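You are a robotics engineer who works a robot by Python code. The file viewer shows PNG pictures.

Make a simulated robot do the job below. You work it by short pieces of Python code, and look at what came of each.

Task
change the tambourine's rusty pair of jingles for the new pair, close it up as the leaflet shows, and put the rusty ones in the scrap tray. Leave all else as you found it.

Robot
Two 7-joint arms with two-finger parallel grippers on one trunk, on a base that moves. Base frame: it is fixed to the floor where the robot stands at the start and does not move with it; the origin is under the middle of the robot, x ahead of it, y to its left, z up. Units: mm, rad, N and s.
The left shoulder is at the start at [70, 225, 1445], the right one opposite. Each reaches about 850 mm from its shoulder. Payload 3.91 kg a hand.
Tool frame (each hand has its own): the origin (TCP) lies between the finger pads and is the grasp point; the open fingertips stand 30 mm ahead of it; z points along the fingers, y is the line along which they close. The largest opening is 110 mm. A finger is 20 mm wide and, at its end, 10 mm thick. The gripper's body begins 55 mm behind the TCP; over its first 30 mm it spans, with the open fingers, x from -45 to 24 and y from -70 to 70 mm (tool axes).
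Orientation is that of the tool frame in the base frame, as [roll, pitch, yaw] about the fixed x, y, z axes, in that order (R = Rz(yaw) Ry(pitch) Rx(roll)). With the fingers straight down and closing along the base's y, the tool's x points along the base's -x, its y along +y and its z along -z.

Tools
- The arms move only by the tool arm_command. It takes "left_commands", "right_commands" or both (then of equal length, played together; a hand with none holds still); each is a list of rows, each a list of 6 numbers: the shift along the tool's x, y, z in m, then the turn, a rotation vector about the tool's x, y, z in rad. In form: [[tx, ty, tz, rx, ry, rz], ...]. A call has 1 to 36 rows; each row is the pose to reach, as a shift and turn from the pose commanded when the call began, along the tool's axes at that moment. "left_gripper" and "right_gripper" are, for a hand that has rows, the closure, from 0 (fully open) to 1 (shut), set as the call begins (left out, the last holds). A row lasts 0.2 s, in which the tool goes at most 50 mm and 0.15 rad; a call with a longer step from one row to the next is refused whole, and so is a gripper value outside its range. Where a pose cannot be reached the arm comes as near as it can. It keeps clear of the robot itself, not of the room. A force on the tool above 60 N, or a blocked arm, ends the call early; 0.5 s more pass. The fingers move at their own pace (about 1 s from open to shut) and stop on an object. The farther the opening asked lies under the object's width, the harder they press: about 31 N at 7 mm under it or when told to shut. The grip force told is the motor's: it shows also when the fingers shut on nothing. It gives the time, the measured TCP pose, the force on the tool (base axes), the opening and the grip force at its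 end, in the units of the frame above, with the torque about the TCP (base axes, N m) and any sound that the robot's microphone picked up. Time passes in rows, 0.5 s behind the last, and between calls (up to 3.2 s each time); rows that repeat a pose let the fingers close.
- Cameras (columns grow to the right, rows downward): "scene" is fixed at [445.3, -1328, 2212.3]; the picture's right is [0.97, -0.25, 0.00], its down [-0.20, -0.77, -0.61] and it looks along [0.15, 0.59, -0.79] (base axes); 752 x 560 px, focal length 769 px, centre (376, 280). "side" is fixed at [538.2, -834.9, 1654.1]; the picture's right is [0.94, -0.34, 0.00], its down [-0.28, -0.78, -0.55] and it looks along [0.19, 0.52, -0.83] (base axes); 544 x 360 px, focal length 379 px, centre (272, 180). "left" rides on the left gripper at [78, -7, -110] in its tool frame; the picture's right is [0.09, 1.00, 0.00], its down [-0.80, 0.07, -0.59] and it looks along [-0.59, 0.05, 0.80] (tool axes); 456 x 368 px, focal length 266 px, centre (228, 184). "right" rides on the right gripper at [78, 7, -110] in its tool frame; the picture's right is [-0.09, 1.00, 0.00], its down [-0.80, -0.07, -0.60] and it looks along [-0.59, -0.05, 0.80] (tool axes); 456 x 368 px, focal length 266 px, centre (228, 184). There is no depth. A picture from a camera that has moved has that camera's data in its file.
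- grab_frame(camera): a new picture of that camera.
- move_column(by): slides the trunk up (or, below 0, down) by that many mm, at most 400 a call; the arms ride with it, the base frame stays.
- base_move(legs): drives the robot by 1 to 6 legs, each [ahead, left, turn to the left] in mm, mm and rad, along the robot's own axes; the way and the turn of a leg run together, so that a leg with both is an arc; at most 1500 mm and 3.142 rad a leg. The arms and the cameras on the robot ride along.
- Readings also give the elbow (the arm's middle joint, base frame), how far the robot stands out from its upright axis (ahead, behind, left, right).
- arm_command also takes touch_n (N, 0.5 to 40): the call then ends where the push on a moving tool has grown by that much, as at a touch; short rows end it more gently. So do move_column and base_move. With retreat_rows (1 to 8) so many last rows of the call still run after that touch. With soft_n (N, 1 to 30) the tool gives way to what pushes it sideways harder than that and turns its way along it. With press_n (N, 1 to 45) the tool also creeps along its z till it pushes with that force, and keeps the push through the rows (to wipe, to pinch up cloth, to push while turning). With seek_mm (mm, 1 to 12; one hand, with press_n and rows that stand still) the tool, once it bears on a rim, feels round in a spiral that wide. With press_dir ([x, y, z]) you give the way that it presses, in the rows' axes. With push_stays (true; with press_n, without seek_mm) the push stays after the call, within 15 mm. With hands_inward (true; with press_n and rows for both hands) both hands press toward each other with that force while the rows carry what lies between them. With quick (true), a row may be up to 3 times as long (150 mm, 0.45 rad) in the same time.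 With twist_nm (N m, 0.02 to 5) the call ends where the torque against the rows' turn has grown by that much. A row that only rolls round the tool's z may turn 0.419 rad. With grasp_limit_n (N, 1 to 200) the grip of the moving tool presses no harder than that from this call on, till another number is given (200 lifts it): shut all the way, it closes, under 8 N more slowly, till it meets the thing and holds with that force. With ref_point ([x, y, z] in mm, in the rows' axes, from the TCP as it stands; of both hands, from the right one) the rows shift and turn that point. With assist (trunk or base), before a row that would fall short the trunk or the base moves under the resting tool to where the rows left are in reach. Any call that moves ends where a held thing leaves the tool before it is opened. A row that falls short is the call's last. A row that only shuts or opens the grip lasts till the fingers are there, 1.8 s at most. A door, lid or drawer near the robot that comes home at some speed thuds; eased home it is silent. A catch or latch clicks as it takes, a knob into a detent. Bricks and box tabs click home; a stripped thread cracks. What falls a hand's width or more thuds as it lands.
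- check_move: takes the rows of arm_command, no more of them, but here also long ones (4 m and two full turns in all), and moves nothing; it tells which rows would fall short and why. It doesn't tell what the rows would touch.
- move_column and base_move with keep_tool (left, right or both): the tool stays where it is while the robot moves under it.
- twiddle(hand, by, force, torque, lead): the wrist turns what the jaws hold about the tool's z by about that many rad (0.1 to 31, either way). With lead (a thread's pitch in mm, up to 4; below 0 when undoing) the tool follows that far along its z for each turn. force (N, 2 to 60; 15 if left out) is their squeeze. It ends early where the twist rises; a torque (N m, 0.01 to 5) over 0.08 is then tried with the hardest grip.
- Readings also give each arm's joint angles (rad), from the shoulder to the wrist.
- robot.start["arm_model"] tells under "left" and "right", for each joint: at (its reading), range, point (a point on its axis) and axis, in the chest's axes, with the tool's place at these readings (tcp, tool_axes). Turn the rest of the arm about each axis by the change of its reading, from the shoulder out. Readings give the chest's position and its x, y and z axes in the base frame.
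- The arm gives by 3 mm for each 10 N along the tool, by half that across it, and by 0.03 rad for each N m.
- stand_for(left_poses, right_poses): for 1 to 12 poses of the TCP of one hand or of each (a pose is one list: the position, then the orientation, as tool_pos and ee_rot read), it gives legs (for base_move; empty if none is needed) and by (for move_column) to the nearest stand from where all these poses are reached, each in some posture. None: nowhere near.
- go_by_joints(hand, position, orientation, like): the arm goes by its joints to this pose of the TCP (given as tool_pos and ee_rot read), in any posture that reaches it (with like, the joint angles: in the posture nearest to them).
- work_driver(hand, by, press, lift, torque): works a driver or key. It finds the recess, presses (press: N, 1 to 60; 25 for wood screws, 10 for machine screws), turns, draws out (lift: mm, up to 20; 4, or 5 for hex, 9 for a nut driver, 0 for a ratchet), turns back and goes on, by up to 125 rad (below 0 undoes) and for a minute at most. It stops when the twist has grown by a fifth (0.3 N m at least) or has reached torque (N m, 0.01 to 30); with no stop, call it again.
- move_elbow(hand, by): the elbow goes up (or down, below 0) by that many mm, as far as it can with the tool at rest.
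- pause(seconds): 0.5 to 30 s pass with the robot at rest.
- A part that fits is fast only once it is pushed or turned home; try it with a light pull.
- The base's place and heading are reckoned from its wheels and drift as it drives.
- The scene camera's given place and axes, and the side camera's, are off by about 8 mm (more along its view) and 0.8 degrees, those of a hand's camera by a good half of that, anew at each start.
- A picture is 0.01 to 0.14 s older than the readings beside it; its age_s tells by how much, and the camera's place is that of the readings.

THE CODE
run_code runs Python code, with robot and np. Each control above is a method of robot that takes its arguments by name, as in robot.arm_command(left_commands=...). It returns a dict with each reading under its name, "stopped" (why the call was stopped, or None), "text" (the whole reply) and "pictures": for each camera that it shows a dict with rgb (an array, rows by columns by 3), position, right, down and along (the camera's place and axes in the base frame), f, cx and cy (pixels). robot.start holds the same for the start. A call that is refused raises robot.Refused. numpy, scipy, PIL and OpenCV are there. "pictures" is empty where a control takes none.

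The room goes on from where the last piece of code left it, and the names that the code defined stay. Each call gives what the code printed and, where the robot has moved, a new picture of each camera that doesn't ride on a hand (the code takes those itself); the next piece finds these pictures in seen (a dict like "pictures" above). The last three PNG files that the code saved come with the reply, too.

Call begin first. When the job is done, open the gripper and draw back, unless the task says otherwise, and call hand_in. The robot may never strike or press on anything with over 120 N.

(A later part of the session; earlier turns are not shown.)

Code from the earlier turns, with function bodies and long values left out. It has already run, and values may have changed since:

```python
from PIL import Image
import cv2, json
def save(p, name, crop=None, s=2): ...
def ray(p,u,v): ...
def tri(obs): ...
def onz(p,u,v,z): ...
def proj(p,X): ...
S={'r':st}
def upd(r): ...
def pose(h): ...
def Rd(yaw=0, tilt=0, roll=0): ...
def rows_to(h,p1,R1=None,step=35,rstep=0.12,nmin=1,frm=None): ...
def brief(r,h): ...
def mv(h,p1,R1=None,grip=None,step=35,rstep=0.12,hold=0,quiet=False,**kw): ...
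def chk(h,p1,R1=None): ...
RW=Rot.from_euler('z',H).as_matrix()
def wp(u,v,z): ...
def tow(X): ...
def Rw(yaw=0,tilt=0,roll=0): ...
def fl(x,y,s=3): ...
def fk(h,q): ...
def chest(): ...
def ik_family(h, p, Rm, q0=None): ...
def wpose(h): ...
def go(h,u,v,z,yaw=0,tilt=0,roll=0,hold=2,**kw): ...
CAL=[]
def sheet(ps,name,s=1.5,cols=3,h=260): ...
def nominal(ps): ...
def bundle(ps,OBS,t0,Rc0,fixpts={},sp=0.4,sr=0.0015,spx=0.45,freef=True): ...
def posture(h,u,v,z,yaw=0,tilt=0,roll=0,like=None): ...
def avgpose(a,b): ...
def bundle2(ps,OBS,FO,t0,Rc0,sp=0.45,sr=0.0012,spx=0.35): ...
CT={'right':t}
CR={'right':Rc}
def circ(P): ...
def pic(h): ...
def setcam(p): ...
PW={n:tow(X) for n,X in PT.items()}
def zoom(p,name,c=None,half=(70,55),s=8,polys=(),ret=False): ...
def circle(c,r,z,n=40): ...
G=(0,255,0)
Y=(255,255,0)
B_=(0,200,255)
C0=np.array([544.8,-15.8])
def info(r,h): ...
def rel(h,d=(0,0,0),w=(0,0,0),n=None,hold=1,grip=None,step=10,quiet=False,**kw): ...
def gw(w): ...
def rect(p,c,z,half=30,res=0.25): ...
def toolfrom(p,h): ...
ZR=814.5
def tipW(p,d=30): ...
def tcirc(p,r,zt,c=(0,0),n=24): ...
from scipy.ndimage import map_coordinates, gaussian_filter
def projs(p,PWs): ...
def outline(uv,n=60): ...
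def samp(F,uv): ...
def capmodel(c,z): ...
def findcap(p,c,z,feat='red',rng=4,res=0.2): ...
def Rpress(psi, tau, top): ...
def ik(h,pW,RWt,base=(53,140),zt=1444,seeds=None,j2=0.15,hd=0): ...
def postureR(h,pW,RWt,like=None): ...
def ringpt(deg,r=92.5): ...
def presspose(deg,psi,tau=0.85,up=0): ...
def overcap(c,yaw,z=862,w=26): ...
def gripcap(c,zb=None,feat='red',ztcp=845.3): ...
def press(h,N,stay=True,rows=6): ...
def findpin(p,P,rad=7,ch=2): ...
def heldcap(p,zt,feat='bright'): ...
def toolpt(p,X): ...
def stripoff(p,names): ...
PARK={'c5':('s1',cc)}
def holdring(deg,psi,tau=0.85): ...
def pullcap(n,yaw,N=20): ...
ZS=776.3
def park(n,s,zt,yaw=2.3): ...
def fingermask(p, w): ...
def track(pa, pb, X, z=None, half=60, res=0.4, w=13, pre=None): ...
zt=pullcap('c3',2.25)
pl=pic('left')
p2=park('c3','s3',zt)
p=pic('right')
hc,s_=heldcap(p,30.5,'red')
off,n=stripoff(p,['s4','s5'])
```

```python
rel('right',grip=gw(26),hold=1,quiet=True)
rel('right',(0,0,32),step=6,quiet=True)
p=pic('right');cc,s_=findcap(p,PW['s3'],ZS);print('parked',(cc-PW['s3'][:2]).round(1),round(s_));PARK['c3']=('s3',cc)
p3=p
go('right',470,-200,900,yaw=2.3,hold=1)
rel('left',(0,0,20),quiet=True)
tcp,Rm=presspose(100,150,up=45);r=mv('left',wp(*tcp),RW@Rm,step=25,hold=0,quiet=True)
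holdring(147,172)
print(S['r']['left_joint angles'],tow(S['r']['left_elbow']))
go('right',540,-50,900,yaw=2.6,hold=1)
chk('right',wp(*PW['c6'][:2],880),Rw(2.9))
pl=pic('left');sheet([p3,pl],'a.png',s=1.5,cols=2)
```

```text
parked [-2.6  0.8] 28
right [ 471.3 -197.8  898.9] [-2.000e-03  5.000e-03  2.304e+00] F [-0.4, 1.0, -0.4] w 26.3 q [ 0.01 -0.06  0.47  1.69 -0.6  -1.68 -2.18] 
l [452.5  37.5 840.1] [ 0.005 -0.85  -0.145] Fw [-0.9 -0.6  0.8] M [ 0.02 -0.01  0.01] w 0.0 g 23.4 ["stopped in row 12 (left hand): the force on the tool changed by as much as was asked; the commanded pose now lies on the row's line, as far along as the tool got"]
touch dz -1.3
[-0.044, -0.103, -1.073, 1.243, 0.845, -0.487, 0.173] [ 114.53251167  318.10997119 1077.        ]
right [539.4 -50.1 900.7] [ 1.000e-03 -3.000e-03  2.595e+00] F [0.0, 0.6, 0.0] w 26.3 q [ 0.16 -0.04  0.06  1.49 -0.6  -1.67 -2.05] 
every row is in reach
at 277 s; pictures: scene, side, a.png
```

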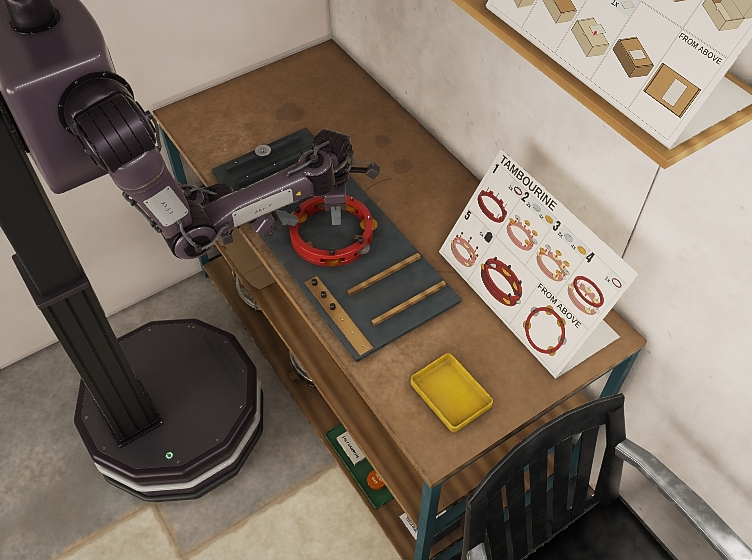

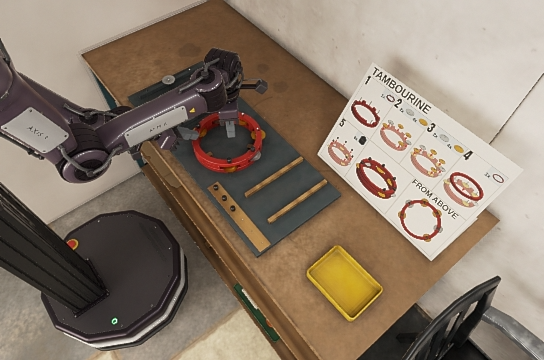

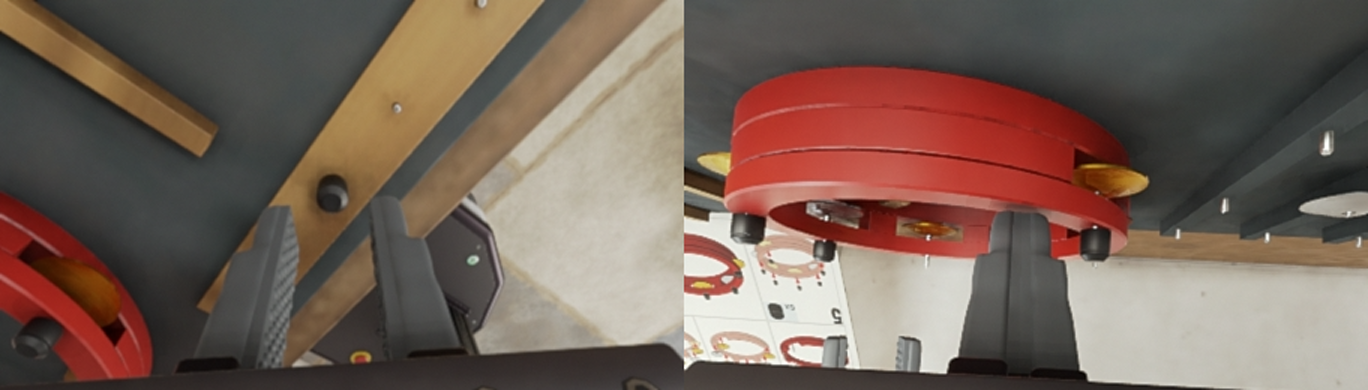

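```python
import inspect
def park(n,s,zt,yaw=2.3):
    zt=0.5*zt+0.5*31.0
    P=PW[s];u,v,z=wpose('right')[0]
    go('right',(u+P[0])/2,(v+P[1])/2,895,yaw=yaw,hold=0)
    go('right',P[0],P[1],865,yaw=yaw,hold=1)
    go('right',P[0],P[1],ZS+zt+27,yaw=yaw,step=12)
    p=pic('right');hc,s_=heldcap(p,zt,'red');print('held',hc.round(1),round(s_));hc[1]=0
    assert abs(hc[0])<2.9
    X,s_,_=findpin(p,P);print('pin',(X-P).round(1),round(s_));assert s_>40
    refp=p;Xref=X.copy()
    d=(X-toolpt(p,hc))[:2];rel('right',(*d,-19),step=5,hold=2,quiet=True)
    for it in range(3):
        p=pic('right');sh=track(refp,p,Xref);d=(Xref+sh-toolpt(p,hc));print('  miss',d.round(1),'shift',sh.round(1))
        if np.linalg.norm(d[:2])<0.7:break
        rel('right',(*(d[:2]*0.8),0),n=1,hold=2,quiet=True)
    z0=wpose('right')[0][2]
    r=rel('right',(0,0,ZS+zt-3-z0),n=10,hold=0,touch_n=3,quiet=True)
    dz=wpose('right')[0][2]-(ZS+zt);print('dz',round(dz,1))
    if dz>1.5:
        r=upd(robot.arm_command(right_commands=[[0]*6]*3,press_n=6,seek_mm=4));info(r,'right')
        F=RW.T@np.array(r['right_ft_force']);rel('right',(F[0]*0.3,F[1]*0.3,-2),n=4,hold=0,touch_n=3,quiet=True)
        dz=wpose('right')[0][2]-(ZS+zt);print('dz',round(dz,1))
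        assert dz<1.8
    p=pic('right');sh=track(refp,p,Xref);d=(Xref+sh-toolpt(p,hc));print('  final miss',d.round(1));assert np.linalg.norm(d[:2])<3.5
    rel('right',grip=gw(26),hold=1,quiet=True)
    rel('right',(0,0,32),step=6,quiet=True)
    p=pic('right');cc,s_=findcap(p,P,ZS);print('parked',(cc-P[:2]).round(1),round(s_));PARK[n]=(s,cc)
    return p
zt=pullcap('c6',2.9)
p=pic('right')
go('right',520,-30,900,yaw=2.6,hold=0)
p2=park('c6','s4',zt)
sheet([p,p2],'a.png',s=1.5,cols=2)
```

```text
right [499.5  67.2 886.3] [-0.004  0.     2.906] F [0.5, -1.1, 0.7] w 26.3 q [ 0.12 -0.06 -0.24  1.49 -0.67 -1.63 -2.  ] 
right [499.5  62.  861.8] [ 0.01  -0.004  2.897] F [0.6, -0.7, 0.0] w 26.3 q [ 0.13 -0.02 -0.28  1.42 -0.65 -1.56 -1.97] 
cap [498.1  64.5] 22 d [ -0.4   2.  -16.9]
cap [498.1  64.3] 10 d [-1.1  0.1 -0.5]
r [497.6  64.9 843.8] [0.007 0.003 2.897] Fw [ 0.4  0.5 -0.3] M [ 0.02 -0.01 -0.02] w 12.4 g 31.3 
l [452.4  36.8 839.2] [-0.021 -0.874 -0.122] Fw [ 0.2 -0.2 17.9] M [-0.05 -0.31 -0.03] w 0.0 g 23.2 
r [496.9  63.9 851.9] [0.009 0.004 2.897] Fw [0.4 0.6 0.3] M [ 0.03 -0.01  0.  ] w 12.4 g 31.2 ['heard: pop']
right [518.8 -28.  896.8] [-0.006 -0.007  2.601] F [-0.5, -0.8, -0.4] w 12.4 q [ 0.11 -0.06  0.03  1.54 -0.66 -1.67 -1.97] 
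right [ 471.8 -137.4  896.6] [2.000e-03 1.000e-03 2.299e+00] F [-0.2, -0.5, -0.6] w 12.4 q [-0.04 -0.07  0.29  1.72 -0.55 -1.68 -2.05] 
right [ 426.5 -246.1  866.8] [2.000e-03 1.000e-03 2.301e+00] F [-0.4, 0.5, 0.1] w 12.4 q [-0.06 -0.05  0.61  1.66 -0.66 -1.58 -2.26] 
right [ 424.8 -243.   832.7] [2.000e-03 1.000e-03 2.301e+00] F [0.0, -0.4, -0.4] w 12.4 q [-0.09  0.02  0.54  1.57 -0.63 -1.47 -2.21] 
held [ 0.4  0.2 30.2] 12
pin [-2.4 -0.1  0. ] 88
  miss [-2.  -1.  -5.8] shift [0.4 0.  0. ]
  miss [-0.3 -0.5 -5. ] shift [-0.4  0.   0. ]
dz 0.6
  final miss [-0.3 -0.4  2.2]
parked [-1.4  1.4] 28
at 305 s; pictures: scene, side, a.png
```

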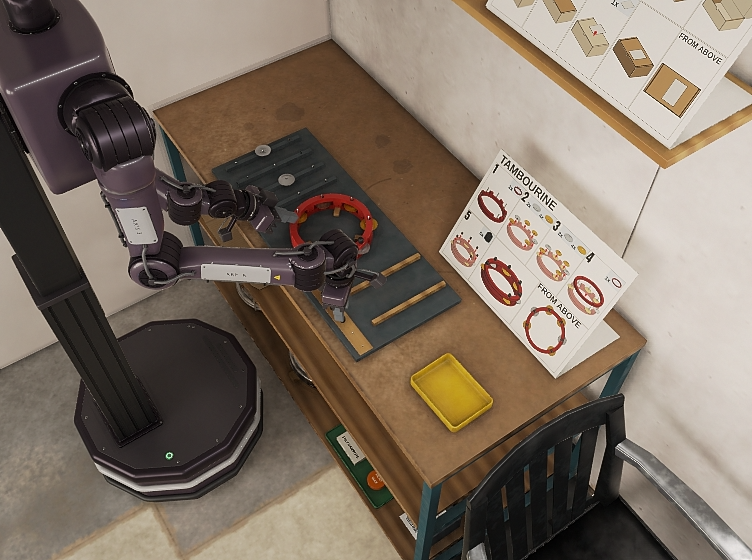

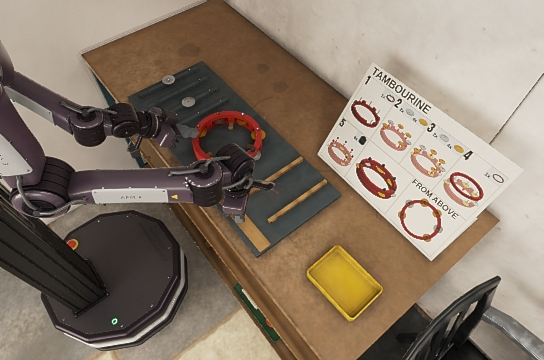

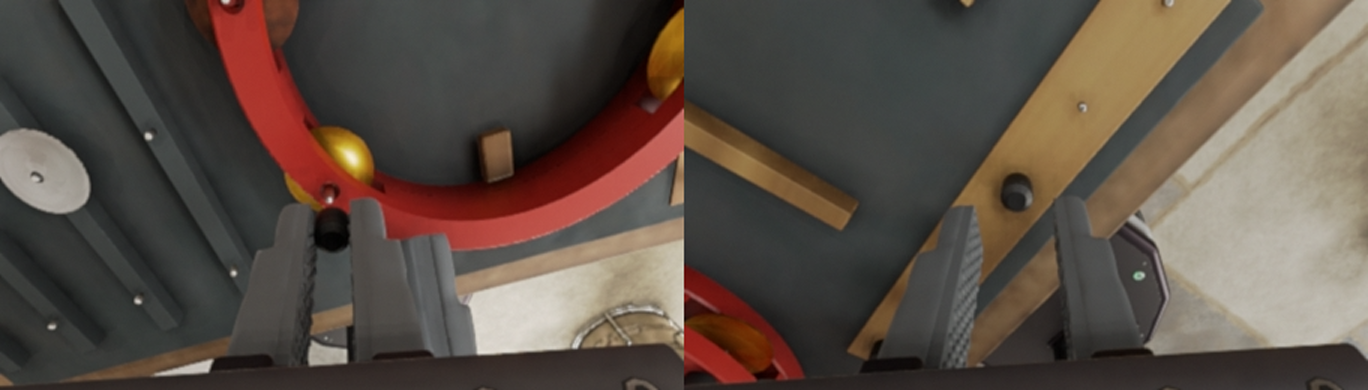

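```python
go('right',500,-270,900,yaw=2.3,hold=1)
rel('left',(0,0,25),quiet=True)
for nm,deg,psi in [('c1',-147,135),('c1',-147,120),('c2',-97,150),('c2',-97,135)]:
    tcp,Rm=presspose(deg,psi)
    q=ik('left',tcp,Rm,(53,140),1374,seeds=[[0.4,0.1,-1.2,1.0,0,-0.4,0.6]]);print(nm,deg,psi,tcp.round(),None if q is None else (q.round(2),fk('left',q)[2][3].round()))
    chk('left',wp(*tcp),RW@Rm)
```

```text
right [ 499.1 -271.9  899.7] [ 2.000e-03 -1.000e-03  2.301e+00] F [-0.1, -0.8, 0.5] w 26.4 q [ 0.18  0.05  0.61  1.47 -0.67 -1.67 -2.24] 
c1 -147 135 [456. -55. 841.] (array([ 0.37,  0.04, -1.41,  1.19,  0.18, -0.53,  0.59]), array([ 179.,  219., -278.]))
every row is in reach
c1 -147 120 [459. -52. 841.] (array([ 0.43,  0.09, -1.33,  1.19, -0.12, -0.38,  0.54]), array([ 196.,  235., -271.]))
every row is in reach
c2 -97 150 [519. -99. 841.] (array([ 0.64, -0.28, -1.72,  0.72,  0.17, -0.63,  1.2 ]), array([ 233.,  124., -228.]))
left hand would fall short: row 5 (row 5: the arm would meet the robot's body; short by 22.0 mm and 0.052 rad; the last pose is in reach with the trunk moved by -50.0 mm; with assist the robot looks for a place from which the rows are in reach)
c2 -97 135 [522. -96. 841.] (array([ 0.64, -0.18, -1.59,  0.81,  0.04, -0.43,  0.97]), array([ 240.,  154., -234.]))
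every row is in reach
at 307 s; pictures: scene, side
```

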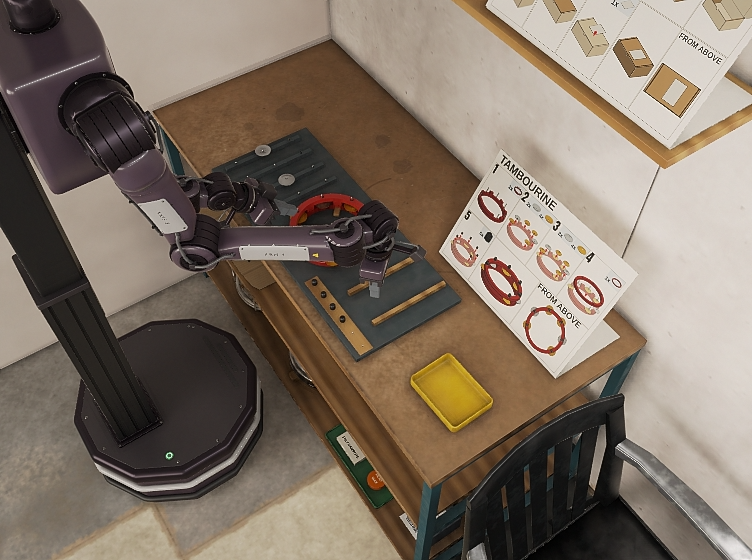

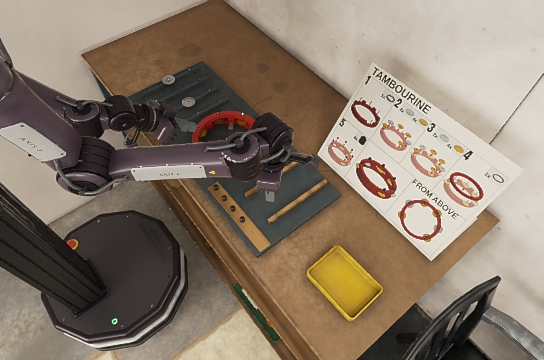

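```python
holdring(-147,135)
go('right',520,-150,900,yaw=2.35,hold=1)
zt=pullcap('c1',2.35)
p=pic('right');pl=pic('left')
p2=park('c1','s5',zt)
sheet([p,pl,p2],'a.png',s=1.3,cols=3)
```

```text
l [454.5 -55.  840.5] [-0.008 -0.85  -0.78 ] Fw [0.1 0.3 0. ] M [ 0.03 -0.   -0.01] w 0.0 g 22.3 ["stopped in row 11 (left hand): the force on the tool changed by as much as was asked; the commanded pose now lies on the row's line, as far along as the tool got"]
touch dz -0.9
right [ 515.6 -149.5  899.7] [ 3.000e-03 -1.000e-03  2.345e+00] F [1.4, 0.3, 0.3] w 26.4 q [ 0.11 -0.03  0.31  1.56 -0.63 -1.68 -2.03] 
right [499.7 -92.2 887.2] [-4.000e-03 -1.000e-03  2.355e+00] F [-0.7, 0.5, 0.6] w 26.4 q [ 0.03 -0.04  0.17  1.61 -0.61 -1.64 -1.92] 
right [496.3 -97.8 864.3] [0.003 0.006 2.357] F [-0.1, 0.3, 1.1] w 26.4 q [ 0.02  0.01  0.13  1.55 -0.6  -1.57 -1.89] 
cap [494.6 -94.4] 31 d [ -1.6   2.9 -18.5]
cap [494.4 -95.2] 21 d [-0.8  0.1  1.6]
r [495.4 -93.4 845.1] [2.000e-03 3.000e-03 2.357e+00] Fw [0.2 1.7 0.7] M [ 0.04 -0.01  0.02] w 12.4 g 30.7 
l [455.2 -58.  841.1] [-0.014 -0.875 -0.776] Fw [-1.8  2.9 20.4] M [-0.2  -0.19  0.  ] w 0.0 g 23.3 
r [495.6 -95.3 854.5] [0.003 0.005 2.359] Fw [ 0.1 -0.5 -0.6] M [ 0.    0.03 -0.01] w 12.4 g 30.9 ['heard: pop']
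right [ 460.3 -189.6  894.9] [-6.000e-03 -1.000e-03  2.296e+00] F [-0.5, 0.2, 0.9] w 12.4 q [-0.01 -0.09  0.5   1.7  -0.73 -1.68 -2.07] 
right [ 425.1 -286.3  864. ] [2.0e-03 3.0e-03 2.3e+00] F [0.2, -1.2, -0.2] w 12.4 q [ 0.    0.01  0.72  1.57 -0.8  -1.57 -2.22] 
right [ 427.1 -285.3  834.1] [ 4.000e-03 -1.000e-03  2.302e+00] F [-0.2, -0.6, -0.5] w 12.4 q [-0.03  0.06  0.65  1.49 -0.71 -1.48 -2.24] 
held [-0.1  0.1 30.8] 14
pin [-1.2 -0.2  0. ] 89
  miss [ 0.2  0.4 -7.3] shift [-1.2 -0.4  0. ]
r [ 423.5 -284.8  806.8] [ 4.000e-03 -1.000e-03  2.302e+00] Fw [ 0.4 -0.3 -0.5] M [-0.02 -0.02 -0.03] w 12.4 g 31.2 ["stopped in row 10 (right hand): the force on the tool changed by as much as was asked; the commanded pose now lies on the row's line, as far along as the tool got"]
dz -0.3
  final miss [ 0.2 -0.7  3.1]
parked [-1.4  1. ] 33
at 341 s; pictures: scene, side, a.png
```

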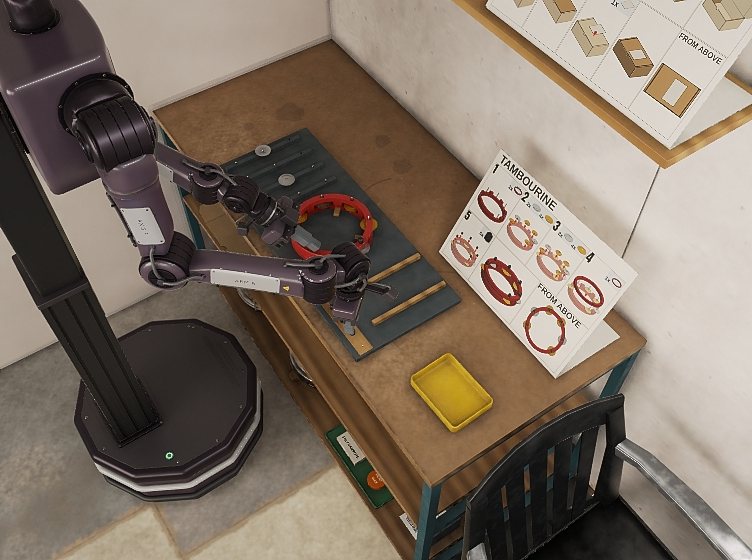

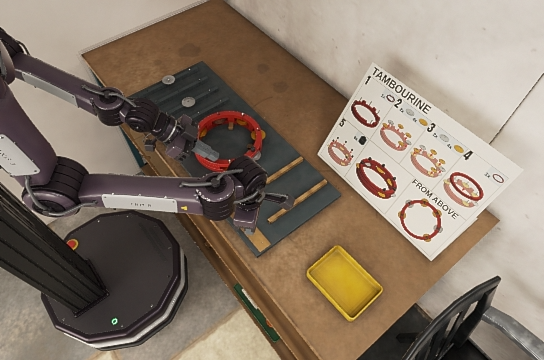

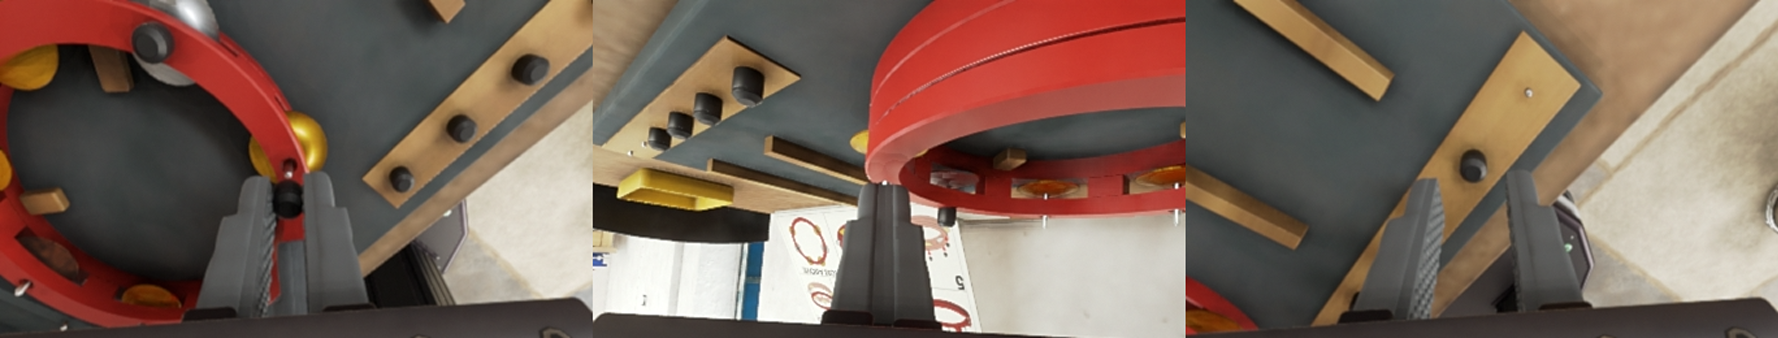

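```python
go('right',480,-280,900,yaw=2.3,hold=1)
holdring(-97,137)
go('right',590,-170,900,yaw=2.4,hold=1)
zt=pullcap('c2',2.4)
p=pic('right');pl=pic('left')
go('right',560,-180,900,yaw=2.3,hold=0)
p2=park('c2','s6',zt)
sheet([p,pl,p2],'a.png',s=1.3,cols=3)
```

```text
right [ 479.8 -280.2  900.4] [ 0.004 -0.003  2.302] F [-0.3, 1.2, 0.7] w 26.4 q [ 0.16  0.03  0.68  1.52 -0.75 -1.69 -2.23] 
l [522.9 -97.2 842.1] [-0.002 -0.853 -0.75 ] Fw [ 0.8 -1.4  1.2] M [-0.01  0.   -0.02] w 0.0 g 23.4 ["stopped in row 11 (left hand): the force on the tool changed by as much as was asked; the commanded pose now lies on the row's line, as far along as the tool got"]
touch dz 0.7
right [ 589.6 -171.1  901.7] [1.000e-03 1.000e-03 2.397e+00] F [-0.4, -0.2, -0.2] w 26.4 q [ 0.36  0.08  0.28  1.25 -0.64 -1.61 -2.05] 
right [ 572.8 -104.6  888.3] [0.003 0.003 2.397] F [-0.6, 0.4, 0.0] w 26.4 q [ 0.27  0.03  0.14  1.32 -0.6  -1.6  -1.93] 
right [ 567.5 -102.2  860.8] [2.000e-03 2.000e-03 2.406e+00] F [0.2, -0.1, -0.2] w 26.4 q [ 0.27  0.06  0.09  1.25 -0.59 -1.51 -1.92] 
cap [ 568.6 -103.5] 19 d [  0.1   0.6 -15.3]
cap [ 568.4 -104.3] 11 d [-1.8 -2.4  1.6]
r [ 569.4 -103.5  843.9] [-0.004 -0.005  2.409] Fw [0.7 3.1 0.9] M [ 0.06 -0.01  0.  ] w 12.2 g 30.9 
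l [ 522.2 -101.2  839.2] [ 0.003 -0.881 -0.751] Fw [ 0.   0.3 20. ] M [-0.22 -0.22 -0.02] w 0.0 g 23.2 
r [ 569.4 -103.4  843.9] [-0.003  0.     2.408] Fw [ 2.5  0.5 -0.3] M [-0.01 -0.03  0.01] w 12.2 g 31.0 ['stops so far: 1', 'stopped in row 3 (left hand): the arm was blocked (hand on something outside); the commanded pose is now the measured one']
Traceback (most recent call last):
  File "code53", line 5, in <module>
    zt=pullcap('c2',2.4)
  File "code45", line 19, in pullcap
    assert 'pop' in r['text'] and not r['stopped']
           ^^^^^^^^^^^^^^^^^^^^^^^^^^^^^^^^^^^^^^^
AssertionError
at 360 s; pictures: scene, side
```

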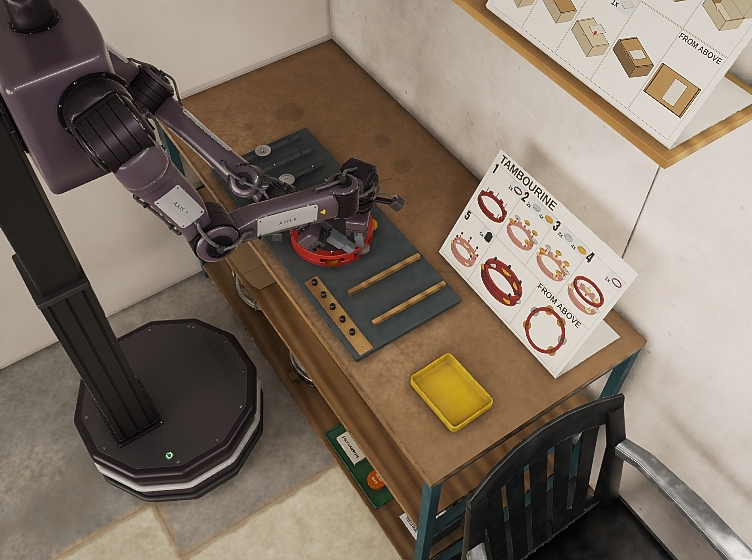

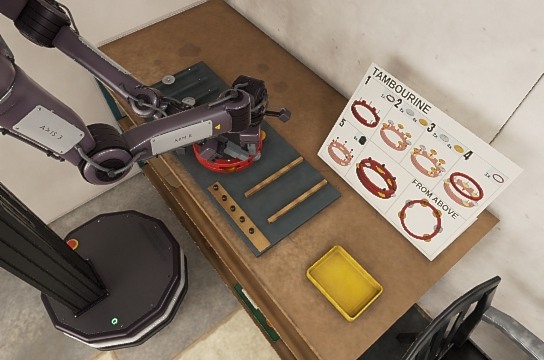

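```python
r=upd(robot.pause(seconds=0.6));info(r,'left');info(r,'right');print(r['left_joint angles'],r['right_joint angles'])
p=pic('right');pl=pic('left')
save(pl['rgb'][:260][::-1,::-1],'a.png',s=2.5);save(p['rgb'][:260],'b.png',s=2.5)
print(np.linalg.norm(toolpt(pl,(9.5,0,30))[:2]-C0),toolpt(pl,(9.5,0,30)))
```

```text
l [ 521.9 -101.5  839.2] [ 0.003 -0.881 -0.753] Fw [ 0.2  0.3 20. ] M [-0.24 -0.28  0.01] w 0.0 g 23.2 ['stops so far: 1']
r [ 569.4 -103.4  843.9] [-0.003  0.     2.408] Fw [ 3.   0.5 -0.6] M [-0.03 -0.05  0.  ] w 12.2 g 31.0 ['stops so far: 1']
[0.585, -0.194, -1.536, 0.794, 0.12, -0.424, 0.878] [0.279, 0.084, 0.065, 1.192, -0.578, -1.454, -1.918]
97.67782718408557 [ 534.76291068 -112.9607676   813.50540601]
at 361 s; pictures: scene, side, a.png, b.png
```

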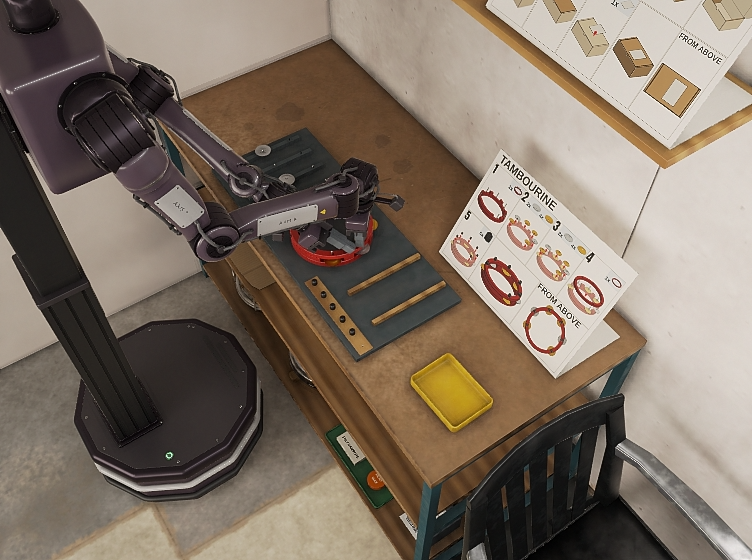

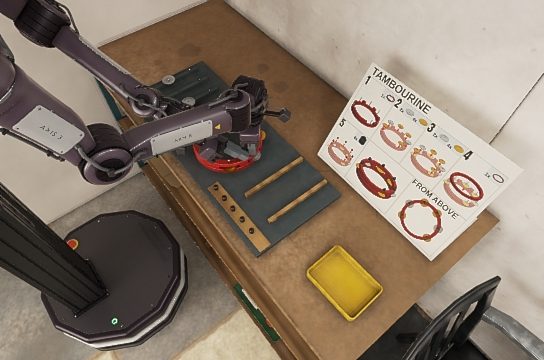

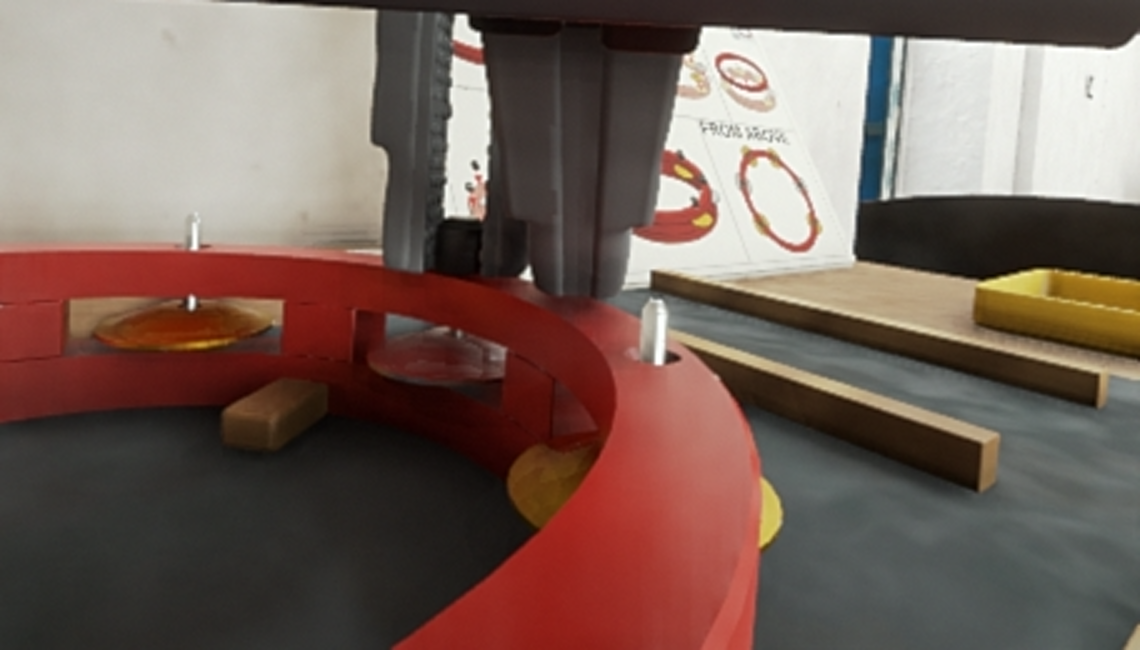

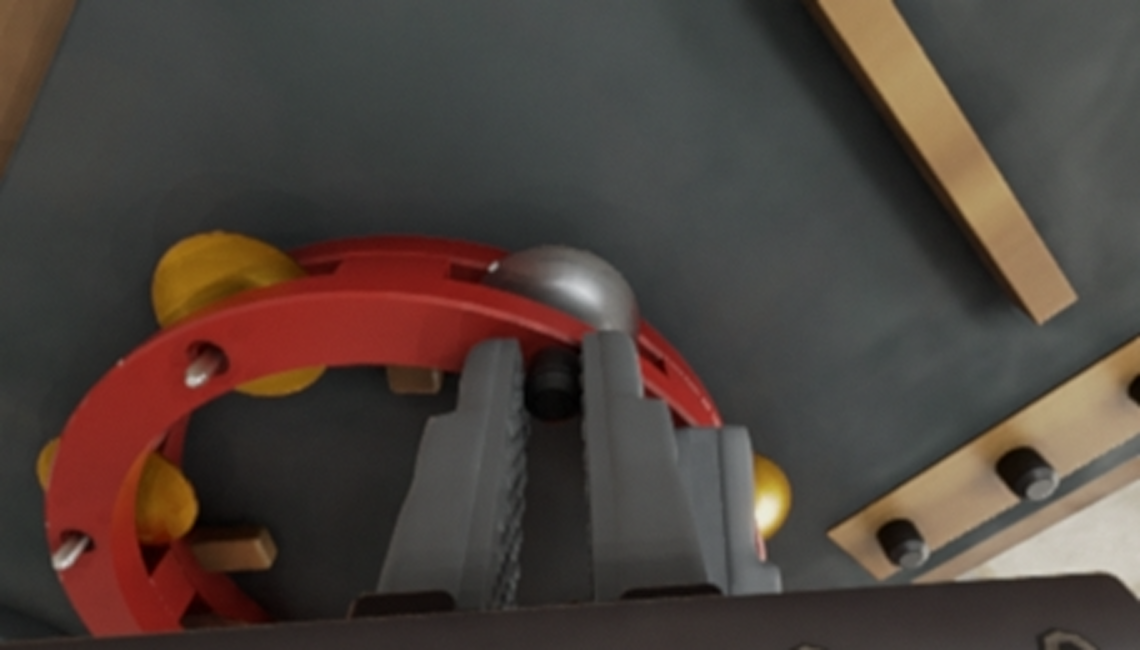

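```python
r=rel('left',(0,4,8),n=4)
r=rel('left',(0,2,-12),n=10,hold=0,touch_n=3)
r=press('left',14)
pl=pic('left');print(np.linalg.norm(toolpt(pl,(9.5,0,30))[:2]-C0),toolpt(pl,(9.5,0,30)))
r=rel('right',(0.5,0,7),n=14,hold=0,touch_n=12);info(r,'left')
p=pic('right');pl=pic('left');sheet([p,pl],'a.png',s=1.5,cols=2)
```

```text
l [521.  -96.7 841.4] [ 0.007 -0.864 -0.756] Fw [1.  0.4 5.5] M [-0.03 -0.05  0.01] w 0.0 g 23.0 ['stops so far: 1']
l [522.6 -93.7 841.9] [ 0.011 -0.856 -0.76 ] Fw [ 0.6 -1.1  0. ] M [-0.03 -0.03 -0.02] w 0.0 g 23.6 ['stops so far: 1', "stopped in row 3 (left hand): the force on the tool changed by as much as was asked; the commanded pose now lies on the row's line, as far along as the tool got"]
l [521.6 -97.4 842.3] [ 0.002 -0.876 -0.753] Fw [ 0.4 -0.3 14.5] M [-0.16 -0.2  -0.01] w 0.0 g 23.5 ['stops so far: 1']
93.83684493115643 [ 534.44005484 -109.06320283  814.34361632]
r [ 568.8 -102.6  851.6] [ 0.000e+00 -2.000e-03  2.406e+00] Fw [ 0.1 -0.7 -0.9] M [-0.02  0.01 -0.01] w 12.2 g 31.2 ['heard: pop', 'stops so far: 1']
l [521.1 -97.3 842.3] [ 0.002 -0.876 -0.751] Fw [ 0.3  0.1 15.1] M [-0.17 -0.2  -0.02] w 0.0 g 23.2 ['heard: pop', 'stops so far: 1']
at 367 s; pictures: scene, side, a.png
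```

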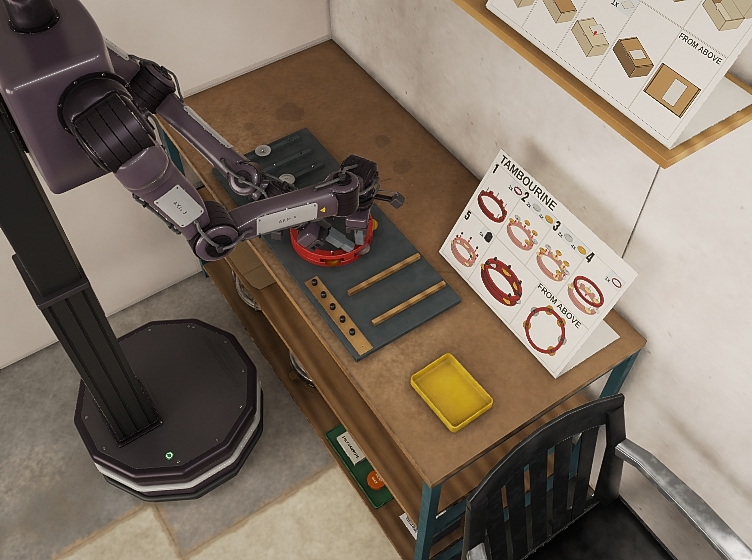

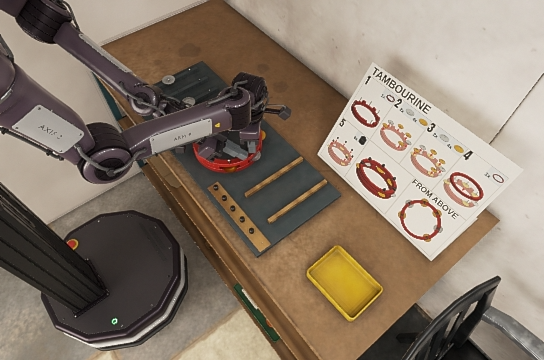

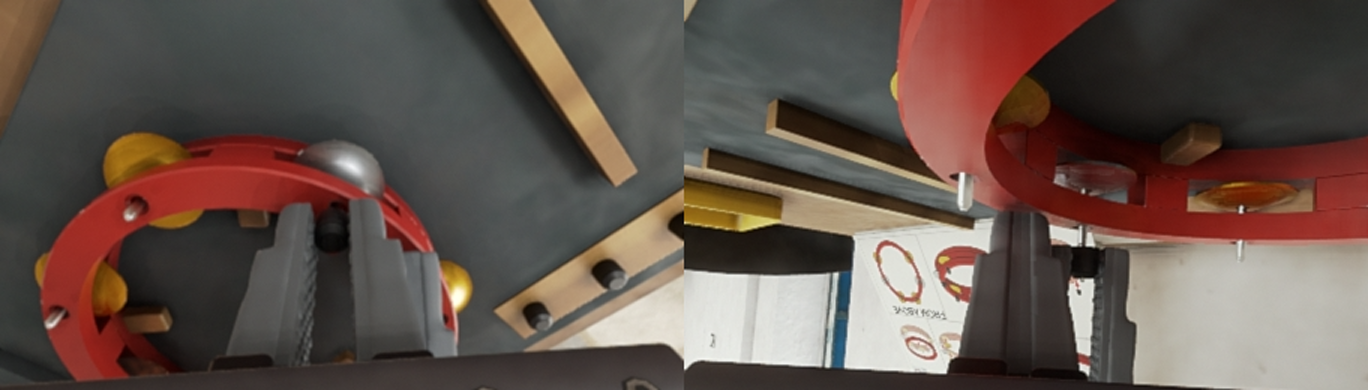

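```python
rel('right',(0,0,25),step=5,quiet=True)
rel('left',(-3,3,35),step=6,quiet=True)
tcp,Rm=presspose(150,135,up=50);r=mv('left',wp(*tcp),RW@Rm,step=25,hold=0,quiet=True)
go('right',560,-180,900,yaw=2.3,hold=0)
p2=park('c2','s6',30.2)
go('right',470,-260,900,yaw=2.3,hold=1)
p=pic('right')
sheet([p2,p],'a.png',s=1.5,cols=2);print(PARK)
```

```text
right [ 557.7 -180.   897.9] [-0.005 -0.006  2.303] F [0.3, 0.0, 0.5] w 12.2 q [ 0.26  0.05  0.35  1.36 -0.68 -1.64 -1.97] 
right [ 490.2 -252.1  895.1] [2.000e-03 5.000e-03 2.303e+00] F [1.1, -0.3, -0.4] w 12.2 q [ 0.15  0.02  0.61  1.51 -0.81 -1.66 -2.1 ] 
right [ 426.9 -327.2  865.3] [-1.000e-03  2.000e-03  2.294e+00] F [0.6, 0.0, -0.2] w 12.2 q [ 0.07  0.08  0.81  1.46 -0.89 -1.56 -2.21] 
right [ 426.4 -326.5  833.9] [1.000e-03 2.000e-03 2.302e+00] F [-0.2, -0.1, -0.6] w 12.2 q [ 0.02  0.15  0.71  1.37 -0.84 -1.44 -2.18] 
held [-0.2  0.  30.6] 13
pin [-1.9 -0.   0. ] 79
  miss [ 1.   0.2 -5.3] shift [-1.2  0.   0. ]
  miss [-0.2  0.7 -6.4] shift [-0.4 -1.2  0. ]
r [ 423.4 -326.1  806.5] [1.000e-03 2.000e-03 2.302e+00] Fw [ 0.4 -0.5  0.7] M [-0.01 -0.03  0.  ] w 12.2 g 31.1 ['stops so far: 1', "stopped in row 10 (right hand): the force on the tool changed by as much as was asked; the commanded pose now lies on the row's line, as far along as the tool got"]
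dz -0.4
  final miss [-0.6 -0.6  2.9]
parked [-0.6  0.6] 34
right [ 470.4 -261.3  899.4] [1.000e-03 0.000e+00 2.302e+00] F [-0.7, 1.3, 0.0] w 26.5 q [ 0.12 -0.01  0.68  1.56 -0.84 -1.69 -2.14] 
{'c5': ('s1', array([ 427.96703363, -120.3486572 ])), 'c4': ('s2', array([ 426.52031657, -162.99507708])), 'c3': ('s3', array([ 424.28138926, -202.58815031])), 'c6': ('s4', array([ 424.92564137, -242.96764805])), 'c1': ('s5', array([ 424.37847792, -284.10542748])), 'c2': ('s6', array([ 424.62438209, -325.52727893]))}
at 385 s; pictures: scene, side, a.png
```

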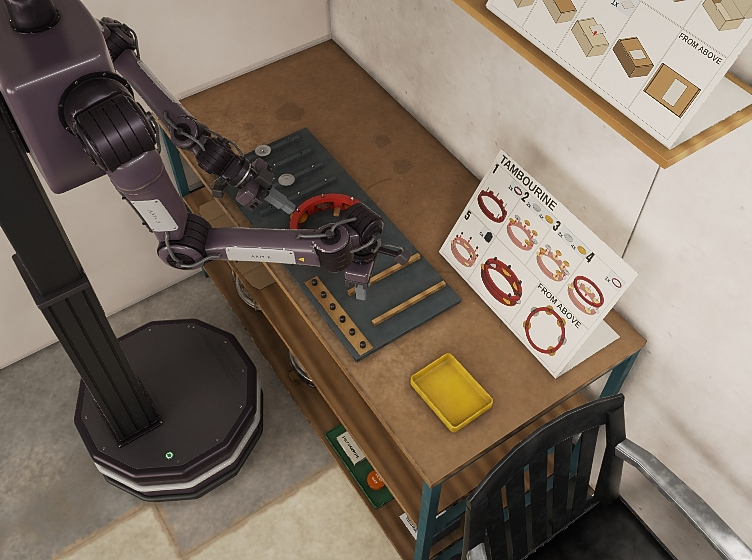

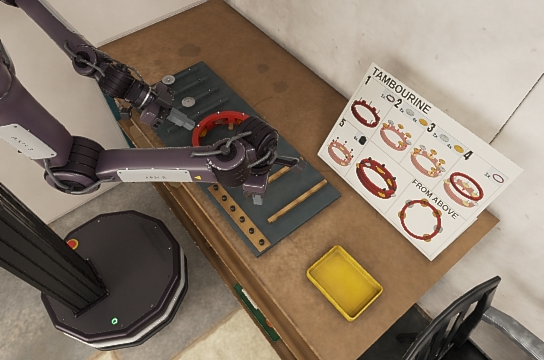

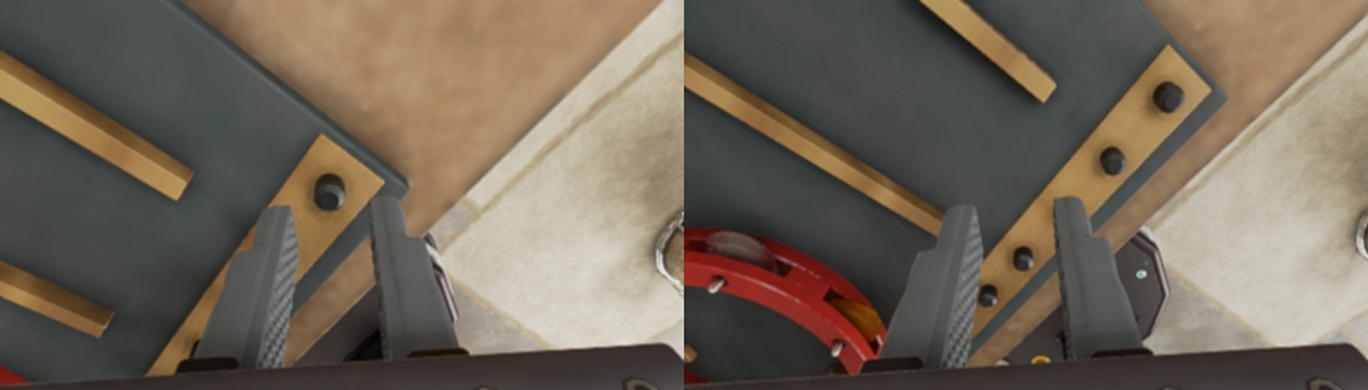

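```python
# rails from calibration views 2, 8, 9, 10
def o2(i,x,y):return (CAL[i],(x%912)/2,(y%520)/2)
print('rail1 near end',tow(tri([o2(2,398,668),o2(8,402,795),o2(9,1416,772),o2(10,406,303),o2(11,1159,190)])[0]).round(1))
print('rail2 near end',tow(tri([o2(2,176,686),o2(8,382,934),o2(9,1273,878)])[0]).round(1))
print('rail1 far',tow(onz(CAL[2],440/2,(983-520)/2,788)).round(),'rail2 far',tow(onz(CAL[2],291/2,(992-520)/2,788)).round())
tcp,Rm=presspose(100,100,up=15);tcp=tcp+[0,25,0]
r=mv('left',wp(*(tcp+[0,0,30])),RW@Rm,step=25,hold=0,quiet=True)
r=mv('left',wp(*tcp),RW@Rm,step=10,hold=2,quiet=True);info(r,'left')
pl=pic('left')
pol=[(circle(C0,100.5,z,300)[50:110],c) for z,c in((814.5,G),(803,Y),(789,B_),(776,G))]+[([(*PW['c%d'%i][:2],z) for z in(814.5,824.5)],Y) for i in range(1,7)]
im=zoom(pl,'',(228,120),half=(228,120),s=3,polys=pol,ret=True);Image.fromarray(im[::-1,::-1]).save('a.png')
```

```text
rail1 near end [ 477.4 -192.3  784.6]
rail2 near end [ 476.4 -291.8  785.3]
rail1 far [ 675. -195.  788.] rail2 far [ 675. -294.  788.]
l [524.8 114.9 855.8] [-0.006 -0.846 -1.39 ] Fw [-1.2  0.1  0.8] M [-0.03 -0.01 -0.01] w 0.0 g 22.8 ['stops so far: 1']
at 388 s; pictures: scene, side, a.png
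```

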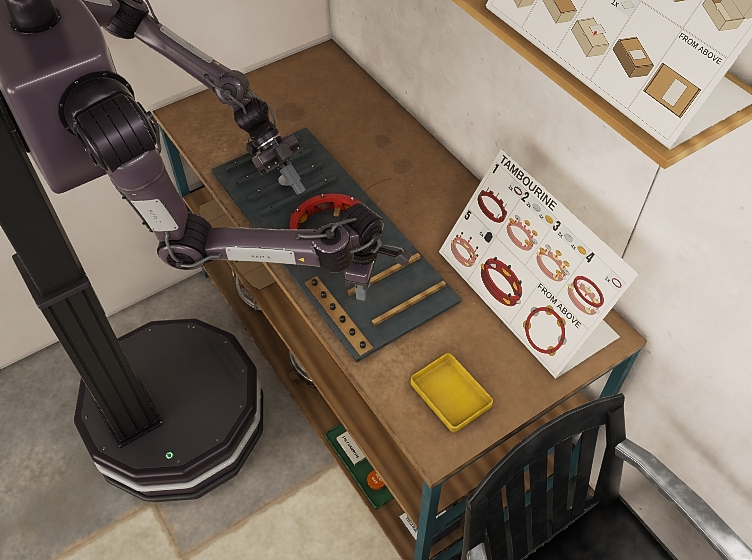

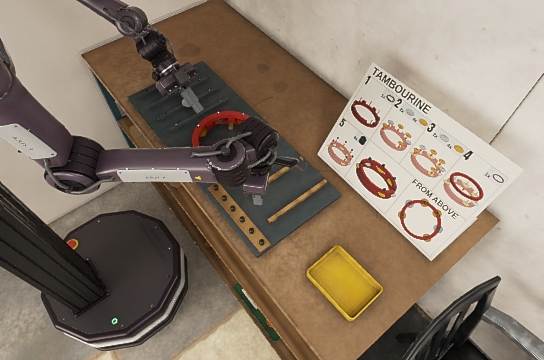

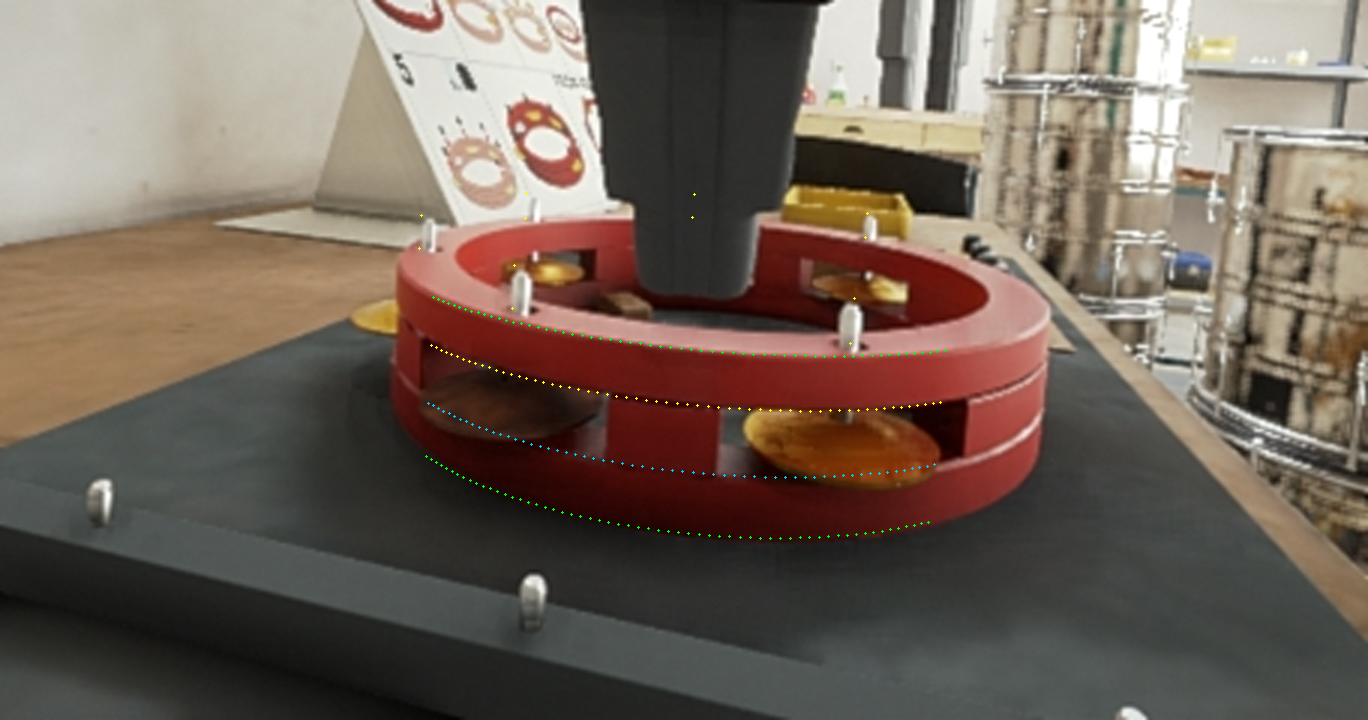

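```python
rel('left',(-8,50,5),step=15,quiet=True)
gy=np.radians(173)
go('right',535,-150,900,yaw=2.8,hold=0,grip=gw(40))
go('right',*ringpt(-97),870,yaw=gy,hold=2)
p=pic('right')
def fitring(p,c0,z,radii=(84,100.5),rng=5,res=0.25,angs=None,w=40):
    # centre of the ring from the edges of its top face (silhouette side only)
    F=np.clip(p['rgb'][...,0].astype(float)-p['rgb'][...,1],0,90);M=cv2.erode(fingermask(p,w),np.ones((9,9),np.uint8))
    cam=tow(p['position']);P=[];N=[]
    for r_,sg in zip(radii,(-1,1)):
        for a in (np.radians(np.arange(0,360,2)) if angs is None else angs):
            e=np.array([np.cos(a),np.sin(a)]);X=np.r_[c0[:2]+r_*e,z];n=sg*e
            if n@(cam[:2]-X[:2])>-3:continue
            uv=projs(p,[X])[0]
            if 8<uv[0]<448 and 8<uv[1]<222 and M[int(uv[1]),int(uv[0])]:P.append(X);N.append(np.r_[n,0])
    P=np.array(P);N=np.array(N);g=np.arange(-rng,rng+1e-6,res);best=(-1e9,)
    for du in g:
        for dv in g:
            Q=P+[du,dv,0];s_=(samp(F,projs(p,Q-N*0.8))-samp(F,projs(p,Q+N*0.8))).mean()
            if s_>best[0]:best=(s_,du,dv)
    return c0[:2]+best[1:],best[0],len(P)
cr,s_,n=fitring(p,C0,ZR);print(cr,s_,n,tipW(p))
zoom(p,'a.png',(228,120),half=(228,120),s=3,polys=[(circle(cr,100.5,ZR,200),G),(circle(cr,84,ZR,200),G)])
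```

```text
right [ 533.6 -148.5  900.7] [-2.000e-03 -3.000e-03  2.802e+00] F [0.2, 0.4, 0.0] w 40.4 q [ 0.22 -0.01  0.38  1.44 -0.95 -1.68 -2.22] 
right [ 534.5 -104.3  871.4] [ 1.000e-03 -3.000e-03  3.019e+00] F [-0.3, -0.7, 0.1] w 40.4 q [ 0.21  0.04  0.19  1.36 -0.98 -1.56 -2.23] 
[542.55 -16.55] 60.75741386524161 30 [ 534.27458232 -105.0244333   841.42719962]
at 392 s; pictures: scene, side, a.png
```

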